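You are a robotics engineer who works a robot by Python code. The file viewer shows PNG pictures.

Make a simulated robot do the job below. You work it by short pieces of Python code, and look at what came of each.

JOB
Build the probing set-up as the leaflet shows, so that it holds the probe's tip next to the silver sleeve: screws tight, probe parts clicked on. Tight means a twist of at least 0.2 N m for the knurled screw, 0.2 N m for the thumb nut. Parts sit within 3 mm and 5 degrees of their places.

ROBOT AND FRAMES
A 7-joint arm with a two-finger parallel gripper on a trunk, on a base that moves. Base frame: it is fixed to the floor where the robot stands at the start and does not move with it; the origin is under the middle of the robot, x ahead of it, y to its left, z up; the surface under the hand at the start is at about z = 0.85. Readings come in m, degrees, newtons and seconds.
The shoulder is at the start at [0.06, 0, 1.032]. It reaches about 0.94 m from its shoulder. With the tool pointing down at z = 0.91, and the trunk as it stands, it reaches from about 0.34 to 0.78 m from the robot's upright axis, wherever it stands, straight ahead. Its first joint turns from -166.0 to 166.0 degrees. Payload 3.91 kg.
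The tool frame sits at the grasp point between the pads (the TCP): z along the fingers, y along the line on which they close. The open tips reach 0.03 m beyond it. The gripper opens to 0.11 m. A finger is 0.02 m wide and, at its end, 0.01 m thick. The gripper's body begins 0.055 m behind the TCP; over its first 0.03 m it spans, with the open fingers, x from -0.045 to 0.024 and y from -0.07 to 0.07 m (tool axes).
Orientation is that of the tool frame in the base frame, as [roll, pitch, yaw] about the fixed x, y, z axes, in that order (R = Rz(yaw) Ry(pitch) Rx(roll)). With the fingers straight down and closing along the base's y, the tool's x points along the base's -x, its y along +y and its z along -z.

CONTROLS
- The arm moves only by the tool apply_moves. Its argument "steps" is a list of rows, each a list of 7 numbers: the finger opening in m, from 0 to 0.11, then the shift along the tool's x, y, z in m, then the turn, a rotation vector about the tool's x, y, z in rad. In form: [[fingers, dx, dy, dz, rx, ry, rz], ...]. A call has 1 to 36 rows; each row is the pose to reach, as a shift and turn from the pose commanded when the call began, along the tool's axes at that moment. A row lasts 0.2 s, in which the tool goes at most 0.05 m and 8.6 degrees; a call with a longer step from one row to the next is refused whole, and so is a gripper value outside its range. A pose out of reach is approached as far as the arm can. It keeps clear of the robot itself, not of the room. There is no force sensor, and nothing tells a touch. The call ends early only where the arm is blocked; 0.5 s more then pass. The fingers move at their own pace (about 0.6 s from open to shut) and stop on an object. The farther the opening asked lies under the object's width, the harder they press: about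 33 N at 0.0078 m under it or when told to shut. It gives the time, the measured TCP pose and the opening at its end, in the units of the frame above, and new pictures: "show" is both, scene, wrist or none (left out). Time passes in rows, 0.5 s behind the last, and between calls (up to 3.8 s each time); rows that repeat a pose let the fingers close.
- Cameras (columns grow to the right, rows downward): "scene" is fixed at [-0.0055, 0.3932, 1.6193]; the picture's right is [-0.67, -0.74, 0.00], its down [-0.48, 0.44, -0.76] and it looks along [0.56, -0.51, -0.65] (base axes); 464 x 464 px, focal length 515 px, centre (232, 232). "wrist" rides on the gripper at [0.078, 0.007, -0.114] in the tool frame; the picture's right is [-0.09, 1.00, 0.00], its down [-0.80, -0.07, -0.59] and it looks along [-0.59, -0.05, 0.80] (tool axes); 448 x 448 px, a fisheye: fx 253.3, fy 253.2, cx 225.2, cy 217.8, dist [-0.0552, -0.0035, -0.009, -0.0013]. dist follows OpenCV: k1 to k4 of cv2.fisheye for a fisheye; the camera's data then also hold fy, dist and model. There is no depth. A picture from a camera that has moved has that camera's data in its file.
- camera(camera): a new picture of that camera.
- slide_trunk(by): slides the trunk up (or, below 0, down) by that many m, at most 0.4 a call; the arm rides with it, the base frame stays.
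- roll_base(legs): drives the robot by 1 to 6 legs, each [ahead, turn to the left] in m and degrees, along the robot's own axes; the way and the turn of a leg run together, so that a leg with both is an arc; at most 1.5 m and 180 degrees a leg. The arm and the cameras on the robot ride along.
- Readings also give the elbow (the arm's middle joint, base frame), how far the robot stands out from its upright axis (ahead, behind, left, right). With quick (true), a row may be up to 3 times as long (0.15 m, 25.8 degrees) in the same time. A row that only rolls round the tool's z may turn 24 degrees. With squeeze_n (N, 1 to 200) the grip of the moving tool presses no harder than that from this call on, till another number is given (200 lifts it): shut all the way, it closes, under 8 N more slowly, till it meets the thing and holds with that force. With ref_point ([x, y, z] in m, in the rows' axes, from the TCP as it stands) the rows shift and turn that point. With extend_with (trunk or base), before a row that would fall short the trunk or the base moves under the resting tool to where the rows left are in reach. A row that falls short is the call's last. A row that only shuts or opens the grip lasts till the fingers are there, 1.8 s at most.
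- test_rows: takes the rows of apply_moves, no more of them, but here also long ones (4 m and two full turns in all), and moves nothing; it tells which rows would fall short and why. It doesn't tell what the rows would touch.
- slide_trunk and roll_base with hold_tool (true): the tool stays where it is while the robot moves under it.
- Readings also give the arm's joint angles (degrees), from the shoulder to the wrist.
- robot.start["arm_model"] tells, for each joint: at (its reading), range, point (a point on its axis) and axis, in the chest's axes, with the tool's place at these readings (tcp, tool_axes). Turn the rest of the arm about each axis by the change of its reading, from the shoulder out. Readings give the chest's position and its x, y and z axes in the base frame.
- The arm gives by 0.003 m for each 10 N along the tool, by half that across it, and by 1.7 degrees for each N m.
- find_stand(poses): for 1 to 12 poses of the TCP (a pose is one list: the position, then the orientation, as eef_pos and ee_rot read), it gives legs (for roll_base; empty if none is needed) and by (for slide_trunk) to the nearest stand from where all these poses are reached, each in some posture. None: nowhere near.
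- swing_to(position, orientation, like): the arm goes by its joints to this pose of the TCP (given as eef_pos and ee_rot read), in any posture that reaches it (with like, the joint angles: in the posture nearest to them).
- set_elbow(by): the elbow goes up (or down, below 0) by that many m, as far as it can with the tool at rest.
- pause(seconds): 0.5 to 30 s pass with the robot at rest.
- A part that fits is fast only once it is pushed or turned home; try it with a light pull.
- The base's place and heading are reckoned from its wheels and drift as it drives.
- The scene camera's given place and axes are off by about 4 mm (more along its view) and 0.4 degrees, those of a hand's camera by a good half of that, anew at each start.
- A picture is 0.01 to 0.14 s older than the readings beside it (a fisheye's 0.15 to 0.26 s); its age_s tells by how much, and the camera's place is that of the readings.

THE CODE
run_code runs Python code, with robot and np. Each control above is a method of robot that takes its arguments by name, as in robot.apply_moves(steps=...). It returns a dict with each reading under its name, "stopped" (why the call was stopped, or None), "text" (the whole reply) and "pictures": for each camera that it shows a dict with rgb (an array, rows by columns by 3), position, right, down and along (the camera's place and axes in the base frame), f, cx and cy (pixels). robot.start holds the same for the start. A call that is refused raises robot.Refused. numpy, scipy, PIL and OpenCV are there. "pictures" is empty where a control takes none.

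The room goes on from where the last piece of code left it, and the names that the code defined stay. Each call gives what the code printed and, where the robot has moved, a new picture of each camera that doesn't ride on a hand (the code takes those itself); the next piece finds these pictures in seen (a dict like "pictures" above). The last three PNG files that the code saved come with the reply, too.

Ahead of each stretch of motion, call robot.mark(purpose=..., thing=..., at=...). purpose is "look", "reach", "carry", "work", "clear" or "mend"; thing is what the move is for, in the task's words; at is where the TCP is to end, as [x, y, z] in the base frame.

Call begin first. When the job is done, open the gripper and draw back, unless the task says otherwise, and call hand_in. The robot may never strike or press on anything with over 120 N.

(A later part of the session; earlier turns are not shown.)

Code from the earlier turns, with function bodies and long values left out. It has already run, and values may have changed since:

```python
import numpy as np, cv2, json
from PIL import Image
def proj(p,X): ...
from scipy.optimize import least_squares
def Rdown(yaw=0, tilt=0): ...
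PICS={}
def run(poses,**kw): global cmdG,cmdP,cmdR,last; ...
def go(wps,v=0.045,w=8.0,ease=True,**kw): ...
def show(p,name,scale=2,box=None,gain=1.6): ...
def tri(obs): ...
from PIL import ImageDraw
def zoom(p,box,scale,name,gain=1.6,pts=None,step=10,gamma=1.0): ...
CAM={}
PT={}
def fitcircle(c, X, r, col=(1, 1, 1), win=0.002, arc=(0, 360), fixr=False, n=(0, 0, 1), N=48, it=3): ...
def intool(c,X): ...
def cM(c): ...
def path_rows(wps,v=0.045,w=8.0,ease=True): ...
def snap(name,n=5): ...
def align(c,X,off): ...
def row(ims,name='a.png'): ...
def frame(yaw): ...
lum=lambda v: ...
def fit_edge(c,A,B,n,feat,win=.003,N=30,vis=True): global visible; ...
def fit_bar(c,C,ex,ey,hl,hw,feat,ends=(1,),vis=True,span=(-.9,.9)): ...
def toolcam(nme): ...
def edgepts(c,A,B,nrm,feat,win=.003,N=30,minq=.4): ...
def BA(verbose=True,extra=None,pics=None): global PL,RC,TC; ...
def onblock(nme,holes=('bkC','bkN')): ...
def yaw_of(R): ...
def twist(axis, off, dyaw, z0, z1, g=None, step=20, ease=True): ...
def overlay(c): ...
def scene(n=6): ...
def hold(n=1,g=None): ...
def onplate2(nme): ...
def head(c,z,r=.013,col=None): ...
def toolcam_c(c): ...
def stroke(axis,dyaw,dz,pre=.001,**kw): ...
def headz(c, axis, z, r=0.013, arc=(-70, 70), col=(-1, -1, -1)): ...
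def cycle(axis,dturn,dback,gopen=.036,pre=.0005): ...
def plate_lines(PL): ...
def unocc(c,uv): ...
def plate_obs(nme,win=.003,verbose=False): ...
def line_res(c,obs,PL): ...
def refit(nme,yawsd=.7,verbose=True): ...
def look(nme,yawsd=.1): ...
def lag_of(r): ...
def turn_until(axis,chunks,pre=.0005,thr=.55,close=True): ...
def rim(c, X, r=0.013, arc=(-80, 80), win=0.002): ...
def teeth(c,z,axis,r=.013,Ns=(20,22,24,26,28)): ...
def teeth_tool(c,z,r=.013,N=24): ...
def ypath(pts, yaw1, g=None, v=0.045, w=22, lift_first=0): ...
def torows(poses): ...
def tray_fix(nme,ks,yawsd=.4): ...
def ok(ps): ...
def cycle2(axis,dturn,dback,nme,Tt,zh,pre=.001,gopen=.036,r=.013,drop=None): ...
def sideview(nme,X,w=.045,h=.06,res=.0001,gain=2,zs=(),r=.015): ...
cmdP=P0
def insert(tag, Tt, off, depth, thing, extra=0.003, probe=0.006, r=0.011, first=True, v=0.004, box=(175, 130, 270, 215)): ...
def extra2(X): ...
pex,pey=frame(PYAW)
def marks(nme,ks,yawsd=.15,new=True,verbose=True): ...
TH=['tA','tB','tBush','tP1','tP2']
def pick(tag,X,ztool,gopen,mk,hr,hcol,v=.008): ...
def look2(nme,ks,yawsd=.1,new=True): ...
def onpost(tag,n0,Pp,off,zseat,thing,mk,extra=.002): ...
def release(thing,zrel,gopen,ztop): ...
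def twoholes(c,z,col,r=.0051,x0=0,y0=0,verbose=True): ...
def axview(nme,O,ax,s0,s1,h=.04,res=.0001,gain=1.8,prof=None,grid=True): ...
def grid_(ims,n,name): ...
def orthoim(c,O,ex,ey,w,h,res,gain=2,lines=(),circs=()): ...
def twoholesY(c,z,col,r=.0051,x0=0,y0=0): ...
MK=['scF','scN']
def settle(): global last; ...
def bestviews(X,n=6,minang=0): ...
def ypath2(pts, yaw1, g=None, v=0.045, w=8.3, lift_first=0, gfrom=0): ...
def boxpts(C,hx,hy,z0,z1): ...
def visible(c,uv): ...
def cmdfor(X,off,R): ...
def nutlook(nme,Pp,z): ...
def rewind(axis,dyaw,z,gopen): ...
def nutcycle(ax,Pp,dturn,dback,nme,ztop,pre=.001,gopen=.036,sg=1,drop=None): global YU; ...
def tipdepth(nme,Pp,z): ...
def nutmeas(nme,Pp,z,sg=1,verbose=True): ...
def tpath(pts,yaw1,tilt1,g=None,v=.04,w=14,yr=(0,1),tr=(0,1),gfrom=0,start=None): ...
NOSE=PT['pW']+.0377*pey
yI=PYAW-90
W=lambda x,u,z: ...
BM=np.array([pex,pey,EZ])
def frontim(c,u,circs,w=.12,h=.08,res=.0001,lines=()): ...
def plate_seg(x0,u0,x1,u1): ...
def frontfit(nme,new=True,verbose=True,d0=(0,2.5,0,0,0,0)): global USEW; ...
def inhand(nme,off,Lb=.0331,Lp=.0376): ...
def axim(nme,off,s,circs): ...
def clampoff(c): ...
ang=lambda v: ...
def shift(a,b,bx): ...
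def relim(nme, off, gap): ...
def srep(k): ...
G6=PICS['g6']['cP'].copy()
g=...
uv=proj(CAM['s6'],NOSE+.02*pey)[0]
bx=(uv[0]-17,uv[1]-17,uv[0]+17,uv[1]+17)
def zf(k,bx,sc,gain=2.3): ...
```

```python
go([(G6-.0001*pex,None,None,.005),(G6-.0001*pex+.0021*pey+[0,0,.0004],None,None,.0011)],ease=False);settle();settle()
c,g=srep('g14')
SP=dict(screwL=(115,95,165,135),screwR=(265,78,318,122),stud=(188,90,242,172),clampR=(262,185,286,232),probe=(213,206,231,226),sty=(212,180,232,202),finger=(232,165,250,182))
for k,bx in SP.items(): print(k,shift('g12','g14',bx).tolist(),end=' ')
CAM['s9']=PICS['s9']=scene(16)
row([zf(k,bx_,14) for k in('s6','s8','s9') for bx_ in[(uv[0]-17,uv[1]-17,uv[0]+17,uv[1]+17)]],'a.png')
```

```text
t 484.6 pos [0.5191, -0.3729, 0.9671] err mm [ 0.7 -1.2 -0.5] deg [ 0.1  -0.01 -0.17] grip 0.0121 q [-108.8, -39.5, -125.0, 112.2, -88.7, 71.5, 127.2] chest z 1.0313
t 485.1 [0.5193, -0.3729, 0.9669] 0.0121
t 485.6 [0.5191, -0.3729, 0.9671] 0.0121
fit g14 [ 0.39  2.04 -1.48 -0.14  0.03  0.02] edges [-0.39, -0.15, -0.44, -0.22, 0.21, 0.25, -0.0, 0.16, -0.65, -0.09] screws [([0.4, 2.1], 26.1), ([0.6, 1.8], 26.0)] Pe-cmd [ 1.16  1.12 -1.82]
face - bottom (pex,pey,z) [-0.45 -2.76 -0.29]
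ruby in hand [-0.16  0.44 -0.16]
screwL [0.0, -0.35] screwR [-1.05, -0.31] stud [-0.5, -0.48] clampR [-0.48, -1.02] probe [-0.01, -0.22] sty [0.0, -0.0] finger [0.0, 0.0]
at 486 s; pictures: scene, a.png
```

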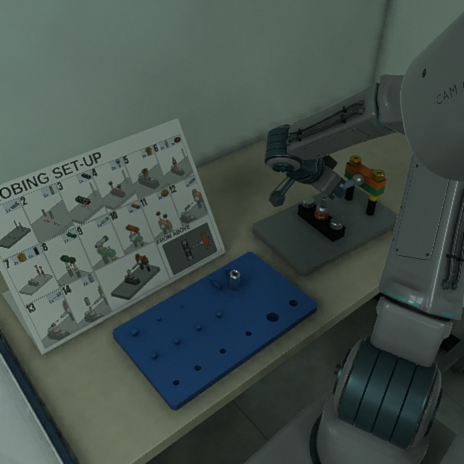

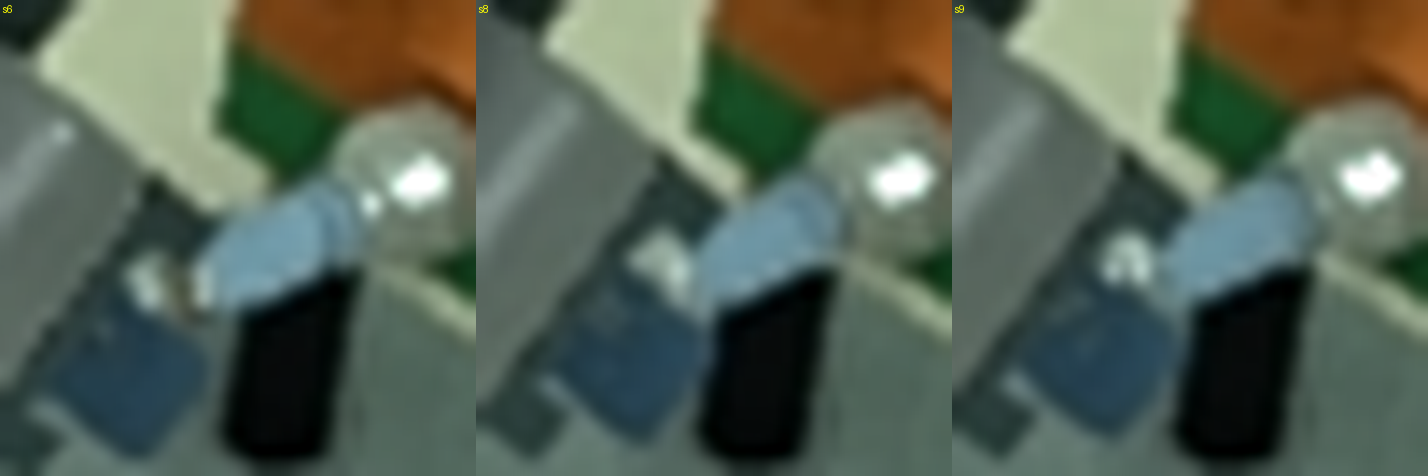

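```python
u0=proj(CAM['s6'],NOSE-.017*pey)[0];bxp=(int(u0[0]-4),int(u0[1]-5),int(u0[0]+6),int(u0[1]+5));print(u0,proj(CAM['s6'],NOSE-.016*pey)[0]-u0,proj(CAM['s6'],NOSE-.017*pey+[0,0,.001])[0]-u0)
u1=proj(CAM['s6'],W(-.033,.014,.952))[0];bxc=(int(u1[0]-5),int(u1[1]-5),int(u1[0]+7),int(u1[1]+9))
u2=proj(CAM['s6'],NOSE+.06*pey+[-.012,0,.005])[0];bxf=(int(u2[0]-6),int(u2[1]-4),int(u2[0]+5),int(u2[1]+8))
def shift0(a,b,bx):
    from scipy.ndimage import map_coordinates
    x0,y0,x1,y1=bx;Ia,Ib=[np.minimum(PICS[k]['fl'],130).sum(2) for k in(a,b)];ys,xs=np.mgrid[y0:y1,x0:x1].astype(float);T=Ia[y0:y1,x0:x1]
    return least_squares(lambda d:(map_coordinates(Ib,[ys+d[1],xs+d[0]],order=3,mode='nearest')*d[2]+d[3]-T).ravel(),[0,0,1,0],loss='soft_l1',f_scale=10).x[:2].round(2).tolist()
for k in('s2','s3','s4','s5','s6','s7','s8','s9'): print(k,'probe',shift0('s8',k,bxp),'clamp',shift0('s8',k,bxc),'finger',shift0('s8',k,bxf) if k in('s6','s7','s9') else '')
for k in('g8','g9','g10','g11','g12','g13','g14'): print(k,end=' ');clampoff(CAM[k])
```

```text
[358.19719087 179.32163967] [-0.31903797  0.14721974] [ 0.07245866 -0.3671423 ]
s2 probe [0.0, 0.06] clamp [0.0, 0.11] finger 
s3 probe [0.0, -0.0] clamp [-0.0, -0.03] finger 
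s4 probe [-0.04, 0.09] clamp [0.03, -0.04] finger 
s5 probe [-0.02, 0.02] clamp [0.01, -0.03] finger 
s6 probe [0.0, -0.0] clamp [0.0, 0.04] finger [0.04, 58.49]
s7 probe [0.03, 0.03] clamp [0.0, 0.06] finger [0.0, 0.13]
s8 probe [0.0, 0.0] clamp [0.0, 0.0] finger 
s9 probe [-0.14, -0.23] clamp [-0.0, 0.03] finger [-0.13, -0.26]
g8 clamp x 0.06 width 99.24 boundary -0.65 -0.94 green bottom -0.84 -0.82 collar [ 0.58  0.   -0.9 ]
g9 clamp x 0.09 width 99.48 boundary -0.56 -0.78 green bottom -0.53 -0.66 collar [ 0.56 -0.   -0.71]
g10 clamp x 0.02 width 99.41 boundary -0.68 -0.99 green bottom -0.78 -1.03 collar [ 0.36  0.   -1.07]
g11 clamp x -0.0 width 99.71 boundary -0.68 -0.74 green bottom -0.69 -0.47 collar [ 0.7  -0.   -1.17]
g12 clamp x 0.09 width 99.37 boundary -0.69 -0.88 green bottom -0.72 -0.72 collar [ 0.41  0.   -0.94]
g13 clamp x 0.47 width 98.44 boundary -0.69 -1.0 green bottom -0.81 -0.83 collar [ 0.47 -0.   -0.88]
g14 clamp x 0.08 width 99.31 boundary -0.68 -1.11 green bottom -0.93 -0.91 collar [ 0.43  0.   -0.25]
at 486 s; pictures: none, as the robot has not moved
```

```python
go([(G6-.0002*pex-[0,0,.0004],None,None),(G6-.0002*pex-.002*pey-[0,0,.0008],None,None,.002)],ease=False);settle()
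c,g=srep('g15');clampoff(c)
CAM['s10']=PICS['s10']=scene(16);print('probe',shift0('s8','s10',bxp),'clamp',shift0('s8','s10',bxc),'finger',shift0('s8','s10',bxf))
```

```text
t 486.4 pos [0.5188, -0.3731, 0.9654] err mm [ 1.   2.7 -1. ] deg [-0.2   0.02  0.13] grip 0.0121 q [-108.6, -39.7, -125.2, 112.2, -89.1, 71.4, 127.2] chest z 1.032
t 486.9 [0.5186, -0.3731, 0.9654] 0.0121
fit g15 [ 1.32  2.04 -1.11 -0.12  0.04  0.04] edges [-0.39, -0.13, -0.49, -0.17, 0.11, 0.11, 0.04, 0.15, -0.17, -0.46] screws [([0.3, 2.0], 26.3), ([0.4, 1.9], 26.1)] Pe-cmd [ 1.24  4.37 -1.78]
face - bottom (pex,pey,z) [-0.49 -1.89  0.82]
ruby in hand [-0.13  0.47 -0.13]
clamp x 0.05 width 99.36 boundary -0.6 -0.94 green bottom -0.72 -0.7 collar [ 0.45  0.   -0.88]
probe [0.0, 0.0] clamp [-0.01, 0.01] finger [0.01, 0.37]
at 487 s; pictures: scene
```

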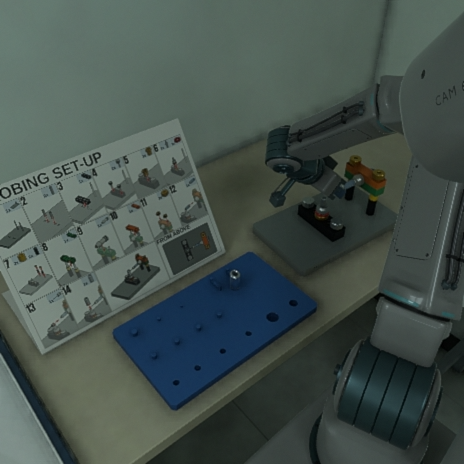

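```python
robot.mark(purpose='clear',thing='stylus',at=list(map(float,G6+[0,0,.035])))
go([(G6-.0003*pex-.0002*pey-[0,0,.0002],None,None),(None,None,.034)],ease=False)
c=frontfit('g16');show(c,'c.png',2)
X=PT['sleeve2']
ps=tpath([cmdP+.004*pey+[0,0,.035],cmdP+.06*pey+[0,0,.06],(X[0]+.002,X[1]-.06,0.99),(X[0],X[1]-.005,0.96),(X[0],X[1],0.942)],yI,0,g=.034,v=.032,w=8.3,tr=(.12,.85))
if ok(ps):
    robot.mark(purpose='reach',thing='silver sleeve',at=[float(X[0]),float(X[1]),0.916])
    run(ps);YU,TU=yI,0;settle()
    c=marks('h1',TH);show(c,'a.png',2);print(intool(c,X)*1e3)
    for k in('h1','b1','b2','d1','g1','g2'):
        a=fitcircle(CAM[k],X,.0062,(1,1,0),win=.002);print(k,((a[0]-X)*1e3).round(2),round(a[1]*2e3,2),round(a[2]*1e3,2))
    row([orthoim(c,X,pex,-pey,.05,.05,.0001,circs=[(0,0,.0062),(0,0,.0105)])],'b.png')
```

```text
t 487.6 pos [0.517, -0.3741, 0.9659] err mm [-0.9 -0.1 -1.1] deg [-0.2   0.02  0.13] grip 0.0339 q [-108.6, -39.7, -125.1, 112.3, -89.1, 71.4, 127.2] chest z 1.032
fit g16 [ 0.23  1.91 -0.98 -0.1  -0.46 -0.1 ] edges [-0.94, 1.42, -0.57, -0.52, -0.17, 0.2, 0.3, 0.18, 1.33, -2.0] screws [([-0.4, 0.7], 26.4), ([-0.4, 2.0], 25.9)] Pe-cmd [-0.42  1.71 -2.28]
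t 490.8 pos [0.5139, -0.0812, 0.94] err mm [-0.2  0.7 -2. ] deg [-0.22 -0.17  0.03] grip 0.0339 q [-107.8, -38.7, -103.5, 125.1, -47.8, 55.4, 129.9] chest z 1.0327
t 491.3 [0.5139, -0.0812, 0.9403] 0.0339
fit h1 ['tA', 'tB', 'tBush'] [-0.22  0.37  0.65  0.01  0.02 -0.04] rms 0.42 Pe [ 0.5139 -0.0812  0.9415] Pe-cmd [-0.21  0.65 -0.54]
[-0.50871819  0.20290116 39.65720486]
h1 [-2.93 -0.64  0.  ] 10.33 0.18
b1 [-2.41 -0.07  0.  ] 11.22 0.21
b2 [-1.53 -0.23  0.  ] 12.47 0.17
d1 [-1.88 -0.35  0.  ] 12.04 0.21
g1 [-2.    0.08  0.  ] 11.48 0.25
g2 [-2.33  0.39  0.  ] 11.59 0.31
at 491 s; pictures: scene, c.png, a.png, b.png
```

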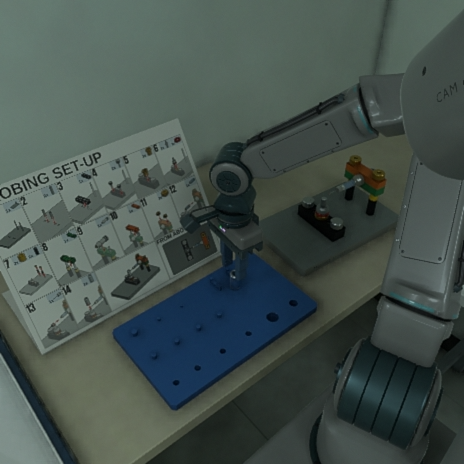

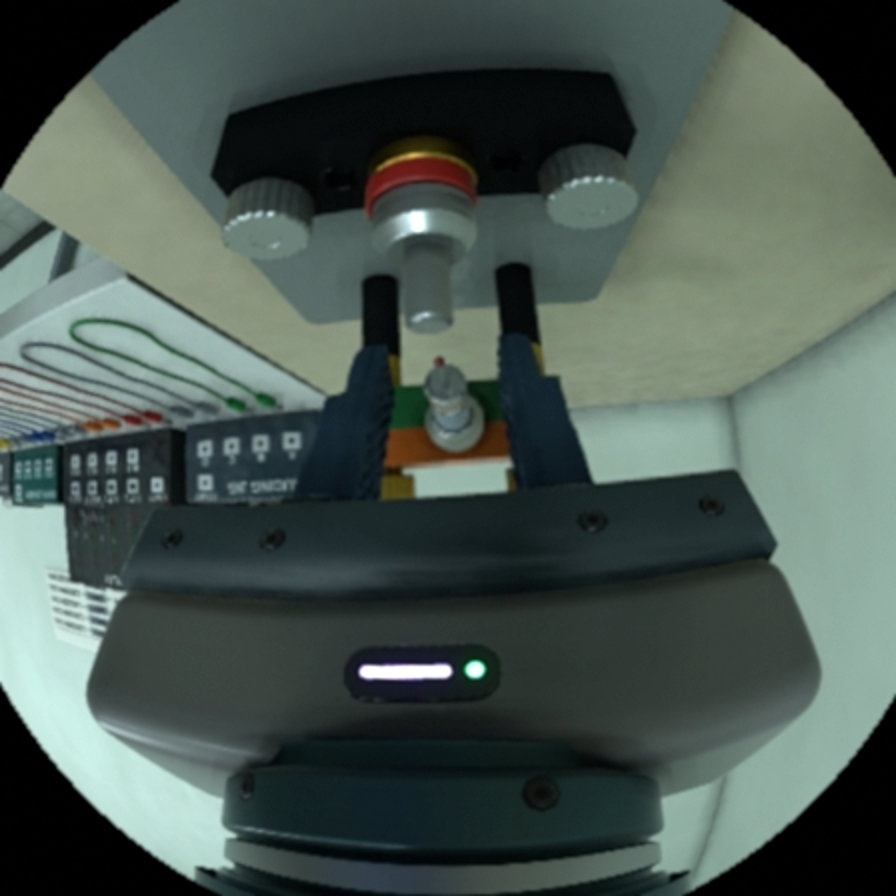

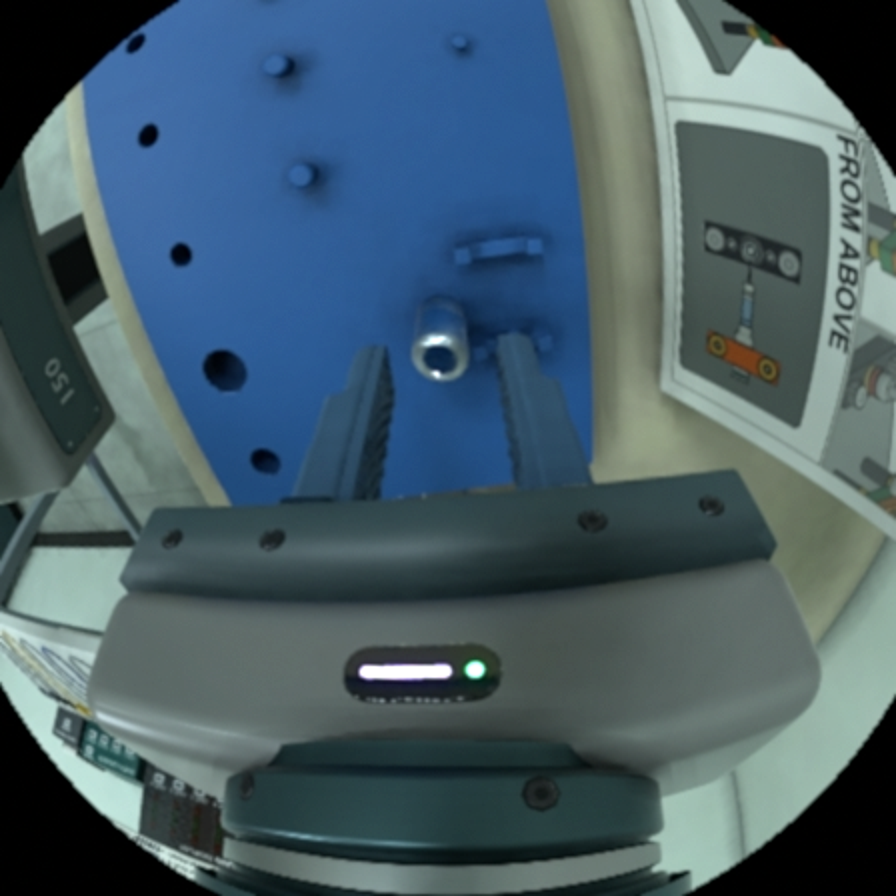

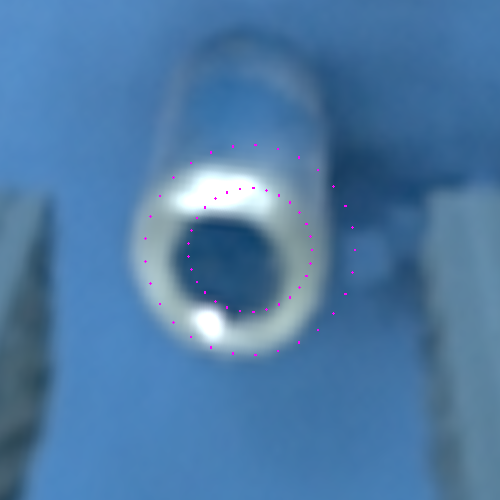

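```python
SV=np.array([X[0]-.002,X[1]-.0006,.9033]);c=CAM['h1']
Pg=align(c,SV,[0,-.0002,.014]);print(Pg-cmdP)
go([(Pg+[0,0,.013],None,.034),(Pg,None,.034,.007)])
run(hold(1,0.0))
c=marks('h2',TH);it=intool(c,SV);print('top in tool',(it*1e3).round(2))
t=toolcam('h2');a=fitcircle(t,it,.0062,(1,1,0),win=.002);print((a[0]*1e3).round(2),a[1]*2e3,a[2]*1e3)
row([orthoim(t,[0,0,it[2]],[0,1,0],[-1,0,0],.04,.06,.00008,circs=[(0,0,.0062),(0,0,.01)]),orthoim(t,[0,0,it[2]+.038],[0,1,0],[-1,0,0],.04,.06,.00008,circs=[(0,0,.01)])],'b.png')
```

```text
[-0.00161568 -0.00123254 -0.02415474]
t 492.5 pos [0.5139, -0.0841, 0.9181] err mm [ 1.4 -1.   0.3] deg [-0.22 -0.17  0.03] grip 0.0339 q [-110.1, -40.1, -107.4, 126.3, -51.0, 52.6, 131.8] chest z 1.0327
t 493.0 pos [0.5138, -0.0842, 0.9181] err mm [ 1.3 -1.1  0.3] deg [-0.22 -0.17  0.03] grip 0.0185 q [-110.1, -40.1, -107.4, 126.3, -51.0, 52.6, 131.8] chest z 1.0327
fit h2 ['tA', 'tB', 'tBush'] [-0.34  0.88  0.26  0.01  0.01 -0.05] rms 0.17 Pe [ 0.5131 -0.0832  0.9181] Pe-cmd [ 0.56 -0.13  0.28]
top in tool [ 0.68 -1.06 14.82]
[ 1.1  -1.37 14.82] 10.489894088175939 0.17004803794898843
at 493 s; pictures: scene, b.png
```

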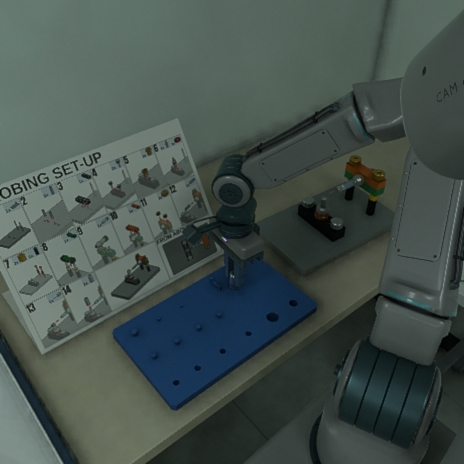

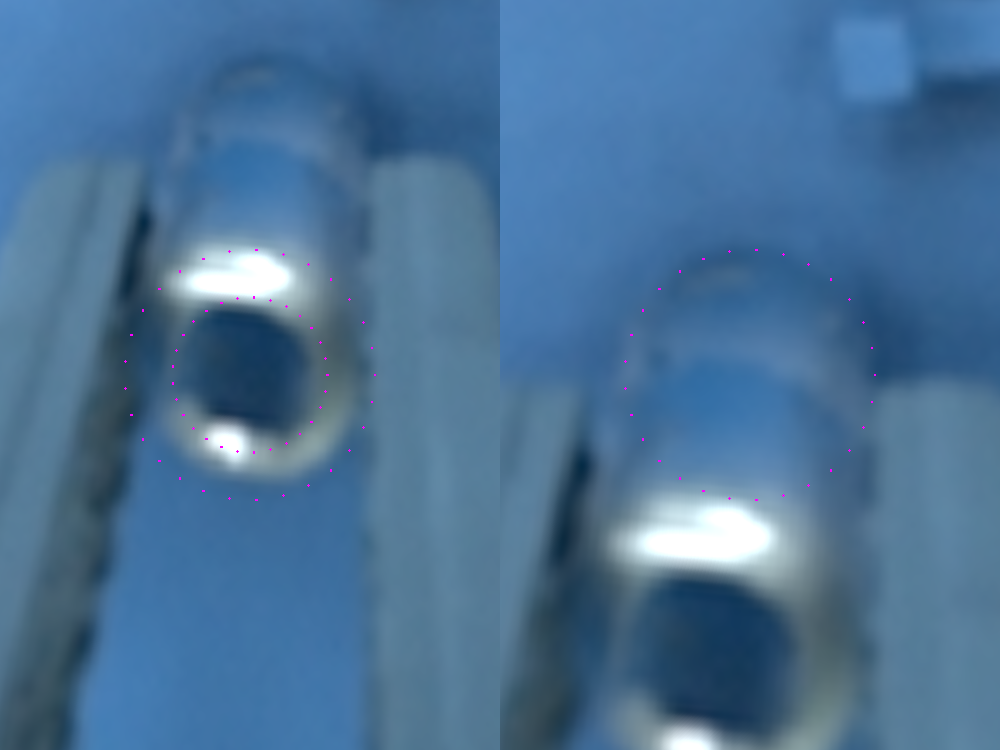

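```python
ST=np.array([.5207,-.3514,.946]);obs=[]
for k in('e3','e5','e7','e9','a3','a4','a5','a6','Z4','d9','d11'):
    a=fitcircle(CAM[k],ST,.0047,None,win=.0015);print(k,((a[0]-ST)*1e3).round(1)[:2],round(a[1]*2e3,1),round(a[2]*1e3,2),end=' | ')
    if a[2]<.0002: obs.append((CAM[k],*proj(CAM[k],a[0])[0]))
print();print(tri(obs)[0] if len(obs)>2 else None)
offV=np.array([.0005,-.0003,.0545]);RV=Rdown(yI)
Ph=cmdfor(ST+[0,0,.005]+.001*pey,offV,RV);print(Ph)
ps=tpath([cmdP+[0,0,.035],cmdP+[0,-.04,.08],Ph+.04*pey+[0,0,.012],Ph+.004*pey+[0,0,.004],Ph],yI,0,v=.03)
if ok(ps):
    robot.mark(purpose='carry',thing='silver sleeve',at=list(map(float,Ph)))
    run(ps);settle()
    HELD=[[x,y,z] for x in(-.011,.011) for y in(-.011,.011) for z in(.014,.055)]
    c=look2('h3',MK);show(c,'a.png',2);print('stud - sleeve',((intool(c,ST)-offV)*1e3).round(2))
```

```text
e3 [-0.3 -0.5] 8.9 0.16 | e5 [-0.5  0.3] 9.5 0.14 | e7 [-0.2 -0.1] 8.9 0.16 | e9 [-0.3 -0.1] 9.1 0.19 | a3 [-0.6 -0.6] 11.8 0.18 | a4 [-0.6 -0.6] 11.4 0.18 | a5 [-0.7 -1. ] 11.5 0.17 | a6 [-1.2 -0.8] 10.7 0.21 | Z4 [-1.5 -0.5] 10.8 0.15 | d9 [ 0.2 -0.2] 10.5 0.14 | d11 [ 0.1 -0.5] 10.5 0.17 | 
[ 0.52037487 -0.35129486  0.94532611]
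[ 0.51976302 -0.35074051  1.0055    ]
t 496.0 pos [0.5211, -0.3514, 1.0053] err mm [ 1.3 -0.7 -0.2] deg [-0.22 -0.17  0.03] grip 0.0185 q [-91.5, -49.6, -104.6, 94.3, -49.5, 76.0, 92.5] chest z 1.0329
t 496.5 [0.5211, -0.3511, 1.0053] 0.0185
scF [-0.1  0.2] 27.2 0.19  | scN [-0.   0.1] 27.4 0.19 x | 
fit h3 [ 0.74  0.54  0.41  0.02 -0.02  0.01] rms 0.25 [(0, 32), (1, 27), (2, 34)] Pe [ 0.5218 -0.3509  1.0058] Pe-cmd [ 2.02 -0.11  0.26]
stud - sleeve [-1.03 -0.86  5.26]
at 497 s; pictures: scene, a.png
```

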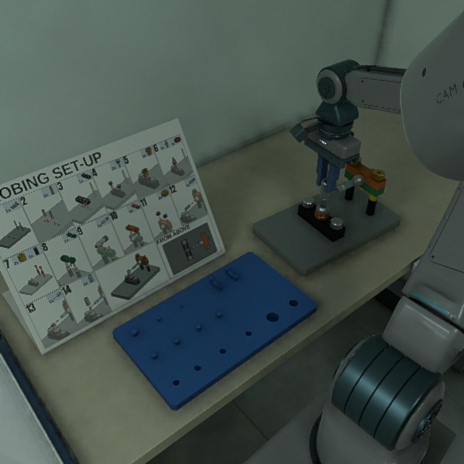

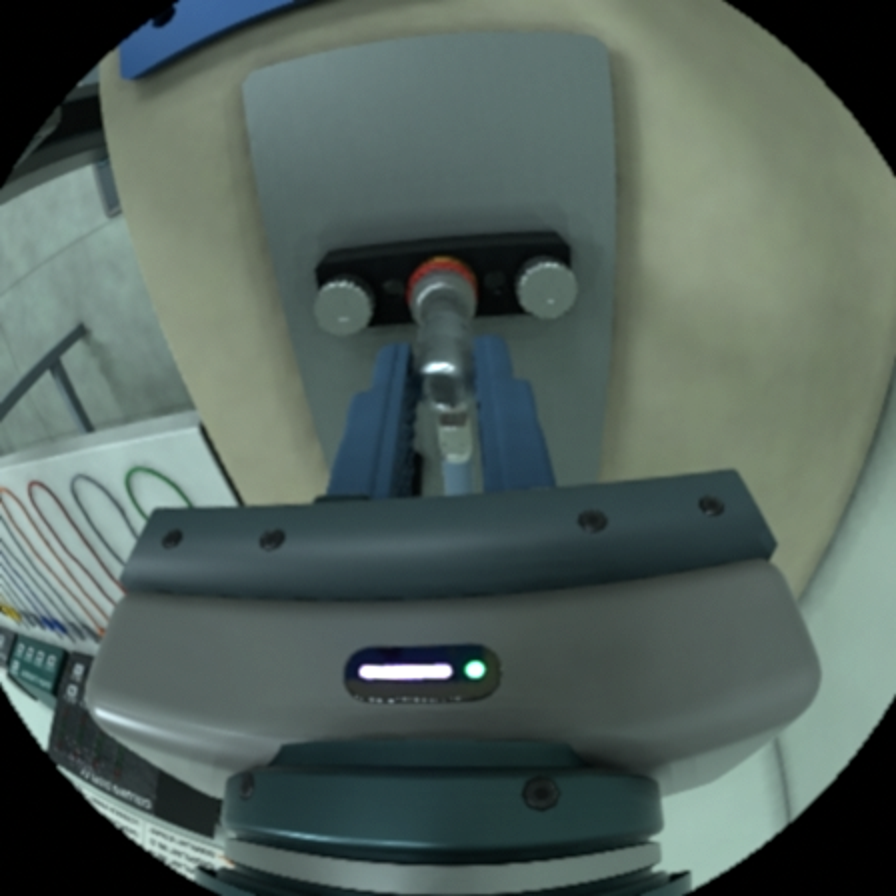

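```python
t=toolcam('h3')
row([orthoim(t,[0,0,.0148],[0,1,0],[-1,0,0],.04,.07,.0001,circs=[(0,0,.0062),(0,0,.01)]),orthoim(t,[0,0,.052],[0,1,0],[-1,0,0],.04,.07,.0001,circs=[(0,0,.01)]),
     orthoim(c,[ST[0],ST[1],.9075],pex,-pey,.04,.07,.0001,circs=[(0,0,.0145)]),orthoim(c,W(0,.073,.9523),pex,-pey,.03,.07,.0001,lines=[(-.0065,0,.0065,0)])],'a.png')
a=fitcircle(c,[ST[0],ST[1],.9075],.0145,(-1,0,0),win=.002,arc=(-20,200) );print(((a[0]-ST)*1e3).round(2),a[1]*2e3,a[2]*1e3)
```

```text
[  0.26   2.09 -38.5 ] 30.937732585567478 0.2508121361264133
at 497 s; pictures: a.png
```

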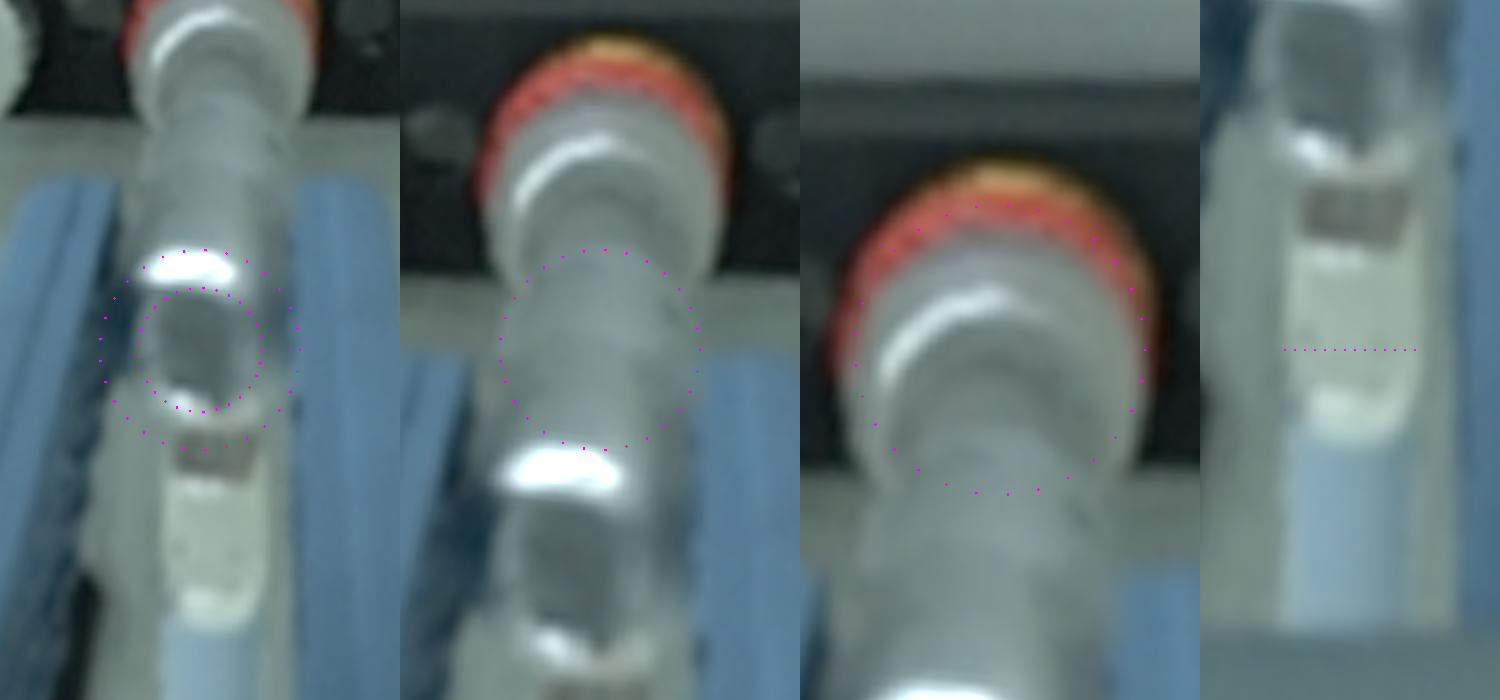

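```python
ST=np.array([.52055,-.35135,.9457]);Pa=align(c,ST,offV);print(Pa-cmdP)
robot.mark(purpose='work',thing='silver sleeve',at=[float(ST[0]),float(ST[1]),0.979])
go([(Pa+[0,0,.0025],None,None),(Pa-[0,0,.006],None,None,.0022)])
c=look2('h4',MK);h=intool(c,ST)-offV;print('stud - sleeve',(h*1e3).round(2))
row([zoom(CAM[k],(185,115,265,250),6,None,gain=2,gamma=.7) for k in('h3','h4')])
```

```text
[-0.00111883 -0.00087728 -0.00555893]
t 497.9 pos [0.5196, -0.3518, 0.9935] err mm [ 1.  -0.2 -0.4] deg [-0.22 -0.17  0.03] grip 0.0185 q [-91.4, -50.2, -105.4, 95.5, -50.3, 74.6, 93.0] chest z 1.0329
scF [-0.2  0.5] 26.9 0.16  | 
fit h4 [ 0.53  0.7   0.98  0.03 -0.01 -0.02] rms 0.21 [(0, 25), (1, 25), (2, 34)] Pe [ 0.5197 -0.3516  0.9945] Pe-cmd [1.04 0.03 0.58]
stud - sleeve [-0.06  1.01 -5.68]
at 498 s; pictures: scene, a.png
```

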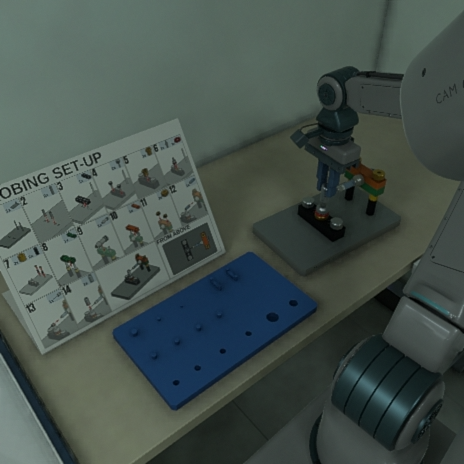

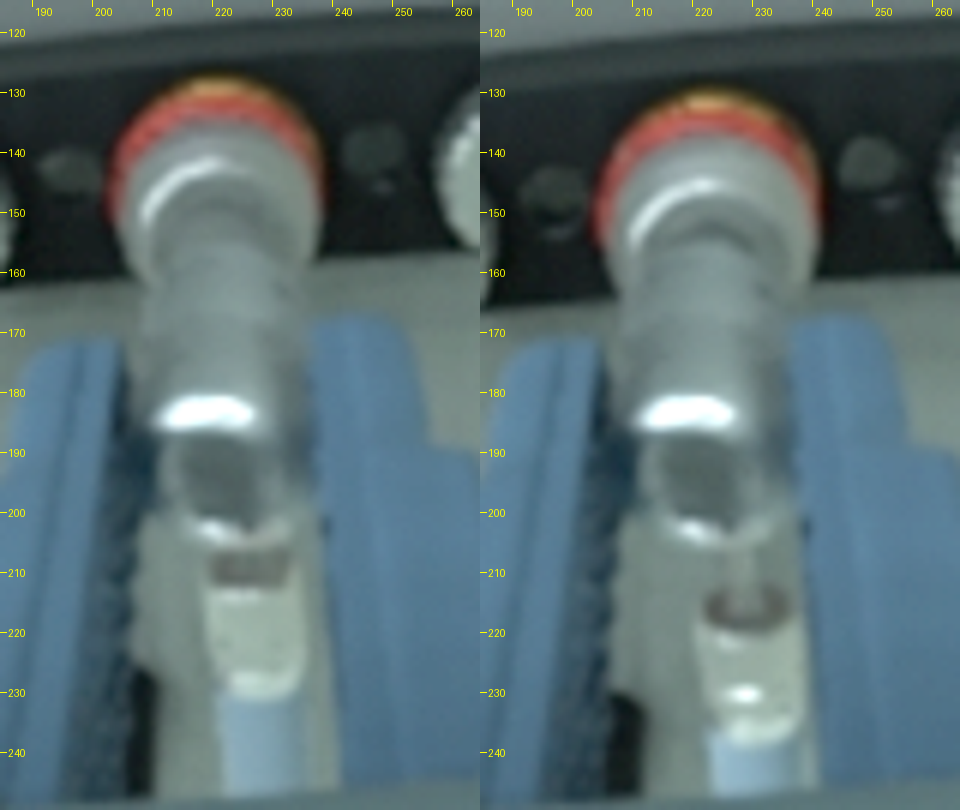

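```python
P1=cmdP+c['Re']@np.array([0,.0006,0])
go([(np.array([*P1[:2],.9905]),None,None,.004),(np.array([*P1[:2],.9752]),None,None,.0035)]);settle()
c=look2('h5',MK);h=intool(c,ST)-offV;print('stud - sleeve',(h*1e3).round(2),'bottom z',(c['Pe']+c['Re']@offV)[2])
row([zoom(CAM[k],(185,115,265,250),6,None,gain=2,gamma=.7) for k in('h4','h5')])
CAM['s11']=PICS['s11']=scene(12);row([sideview('s11',ST,w=.12,h=.12,res=.0002,gain=2.3)],'b.png')
```

```text
t 499.3 pos [0.5198, -0.3511, 0.9774] err mm [0.6 0.6 2.2] deg [-0.32 -0.16  0.03] grip 0.0185 q [-92.0, -51.2, -106.6, 96.4, -51.5, 73.0, 93.8] chest z 1.0331
t 499.8 [0.5199, -0.351, 0.9774] 0.0185
scF [-0.   0.2] 26.9 0.15  | 
fit h5 [ 0.63  0.46  0.31  0.01 -0.02  0.  ] rms 0.21 [(0, 32), (1, 25), (2, 33)] Pe [ 0.5206 -0.3512  0.9781] Pe-cmd [1.34 0.51 2.87]
stud - sleeve [ -0.54   0.22 -22.13] bottom z 0.9235713428163453
at 500 s; pictures: scene, a.png, b.png
```

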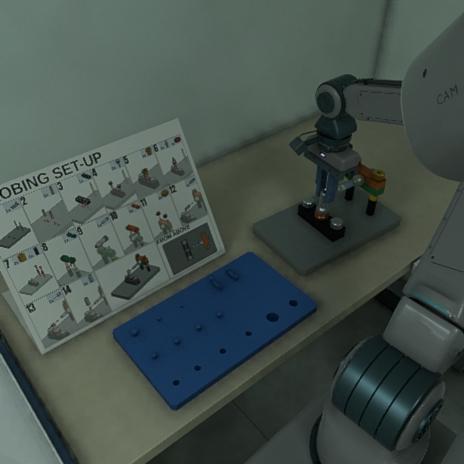

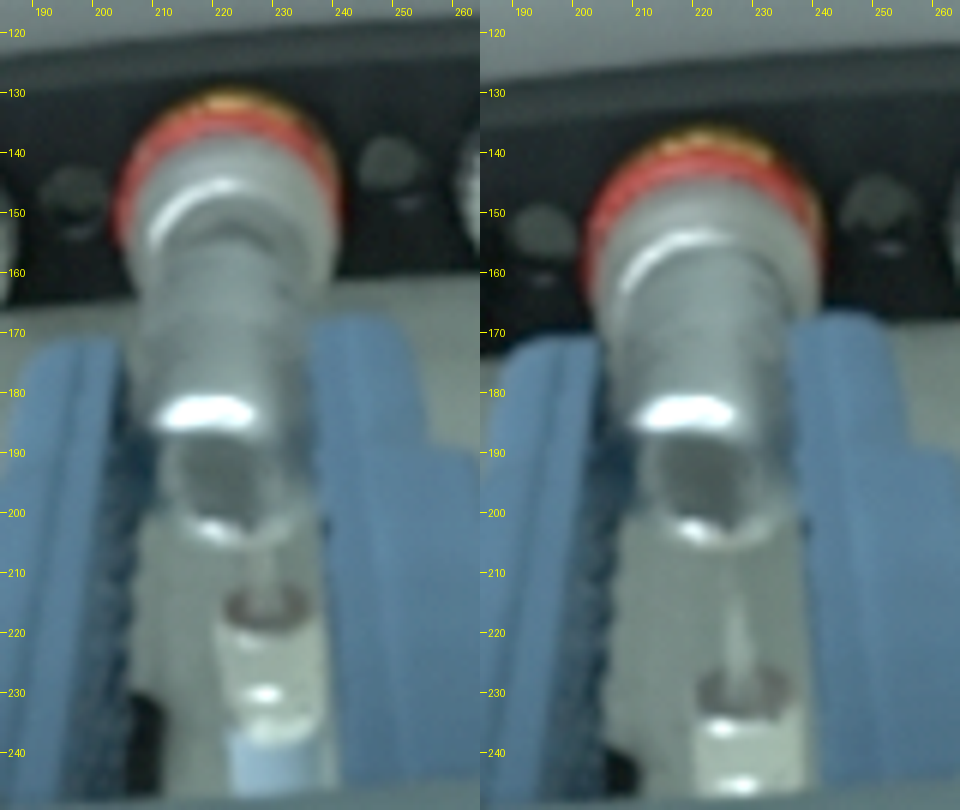

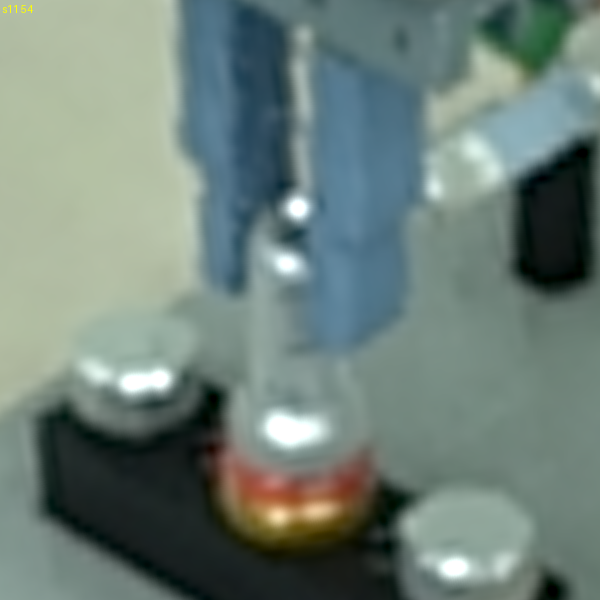

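```python
go([(cmdP-[0,0,.003],None,None,.002)],ease=False);settle()
c=look2('h6',MK);print('bottom z',(c['Pe']+c['Re']@offV)[2])
for k,bx in dict(ring=(198,130,248,156),sleeve=(208,176,236,208),screwL=(150,140,190,185),screwR=(258,130,300,175)).items(): print(k,shift('h5','h6',bx).tolist(),end=' ')
```

```text
t 500.4 pos [0.5199, -0.3509, 0.9773] err mm [0.7 0.8 5.1] deg [-0.32 -0.16 -0.07] grip 0.0185 q [-92.0, -51.2, -106.7, 96.4, -51.6, 72.9, 93.8] chest z 1.0313
t 500.9 [0.5199, -0.3509, 0.9773] 0.0185
scF [-0.3  0.2] 27.0 0.13  | 
fit h6 [ 0.79  0.34  0.15  0.01 -0.01 -0.02] rms 0.24 [(0, 32), (1, 27), (2, 34)] Pe [ 0.5207 -0.3511  0.9778] Pe-cmd [1.46 0.59 5.6 ]
bottom z 0.9232991000250867
ring [-0.03, 0.01] sleeve [0.0, 0.02] screwL [-0.13, 0.08] screwR [-0.15, -0.0]
at 501 s; pictures: scene
```

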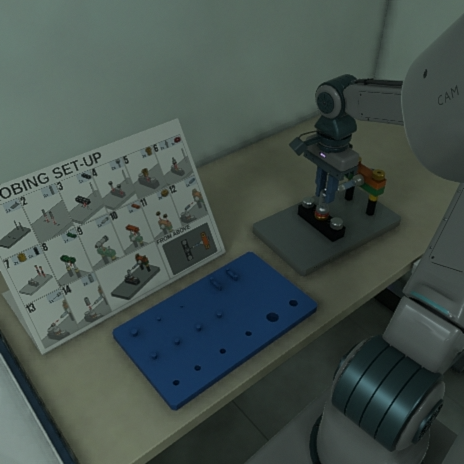

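```python
HELD=None
Pf=np.array([.512,-.415,1.10]);robot.mark(purpose='clear',thing='silver sleeve',at=Pf.tolist())
P=np.array([*cmdP[:2],.9778])
go([(P,None,None),(P,None,.06)],ease=False)
ps=tpath([(P[0],P[1],1.025),Pf],yI,0,g=.06,v=.025)
if ok(ps): run(ps)
settle();c=look2('i1',MK);show(c,'a.png',2)
orthoim(c,W(0,.06,.9523),pey,pex,.22,.14,.00016,gain=1.8).save('b.png')
CAM['s12']=PICS['s12']=scene(16);row([sideview('s12',W(0,.06,.93),w=.26,h=.2,res=.00025,gain=2.3)],'c.png')
print('probe',shift0('s8','s12',bxp),'clamp',shift0('s8','s12',bxc))
```

```text
t 501.7 pos [0.5197, -0.3521, 0.9763] err mm [ 0.5 -0.4 -1.5] deg [0.11 0.09 0.03] grip 0.0601 q [-92.0, -51.2, -106.7, 96.3, -51.3, 73.1, 93.6] chest z 1.032
t 503.9 pos [0.5134, -0.4159, 1.1009] err mm [ 1.4 -0.9  0.9] deg [0.11 0.09 0.03] grip 0.0601 q [-93.1, -48.0, -104.0, 75.0, -46.2, 90.0, 79.9] chest z 1.0321
t 504.4 [0.5135, -0.4157, 1.101] 0.0601
scF [-0. -0.] 27.7 0.19 x | scN [ 0.8 -0.1] 27.8 0.16 x | 
fit i1 [-0.21 -0.05 -0.   -0.    0.01  0.01] rms 0.23 [(0, 32), (1, 34), (6, 17), (7, 10)] Pe [ 0.5129 -0.416   1.1008] Pe-cmd [ 0.88 -1.03  0.76]
probe [-0.08, -0.08] clamp [0.0, -0.0]
at 504 s; pictures: scene, a.png, b.png, c.png
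```

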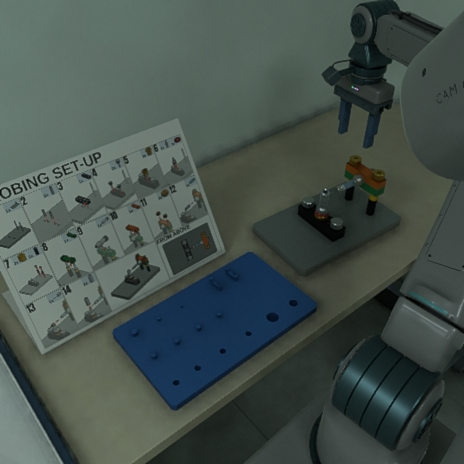

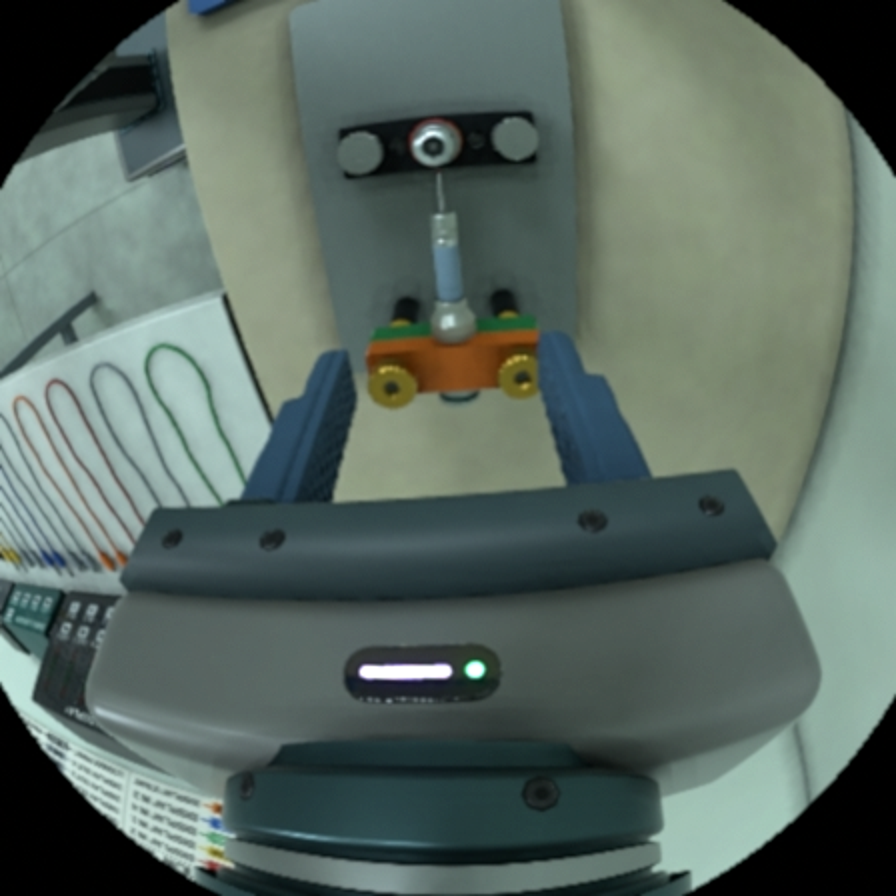

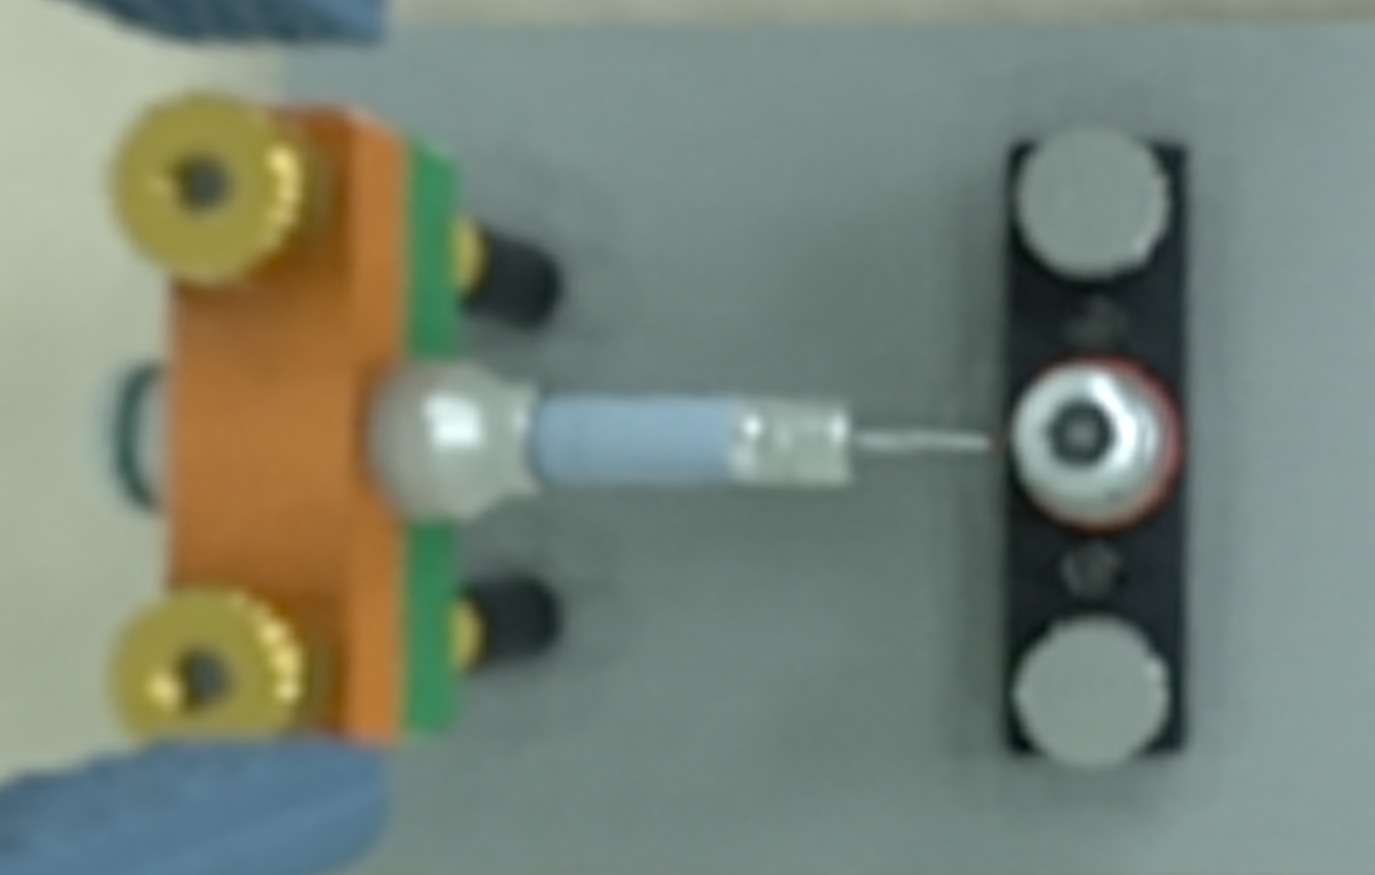

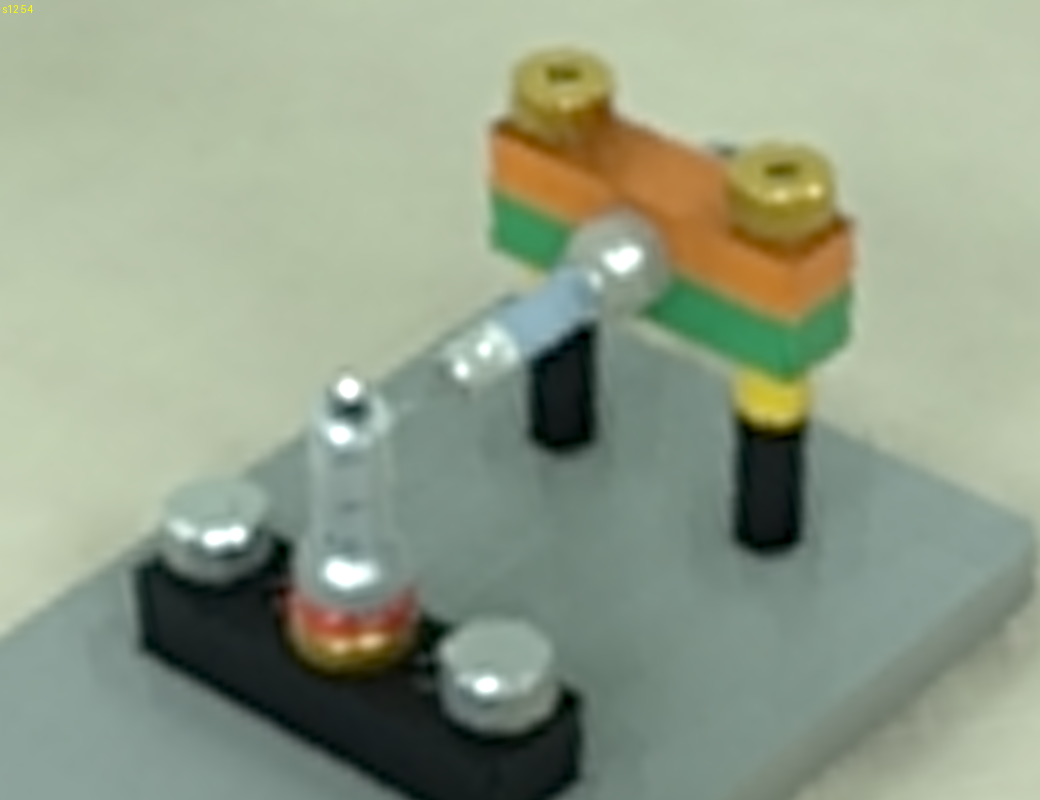

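Request:
hand_in()

```text
Handed in.
```

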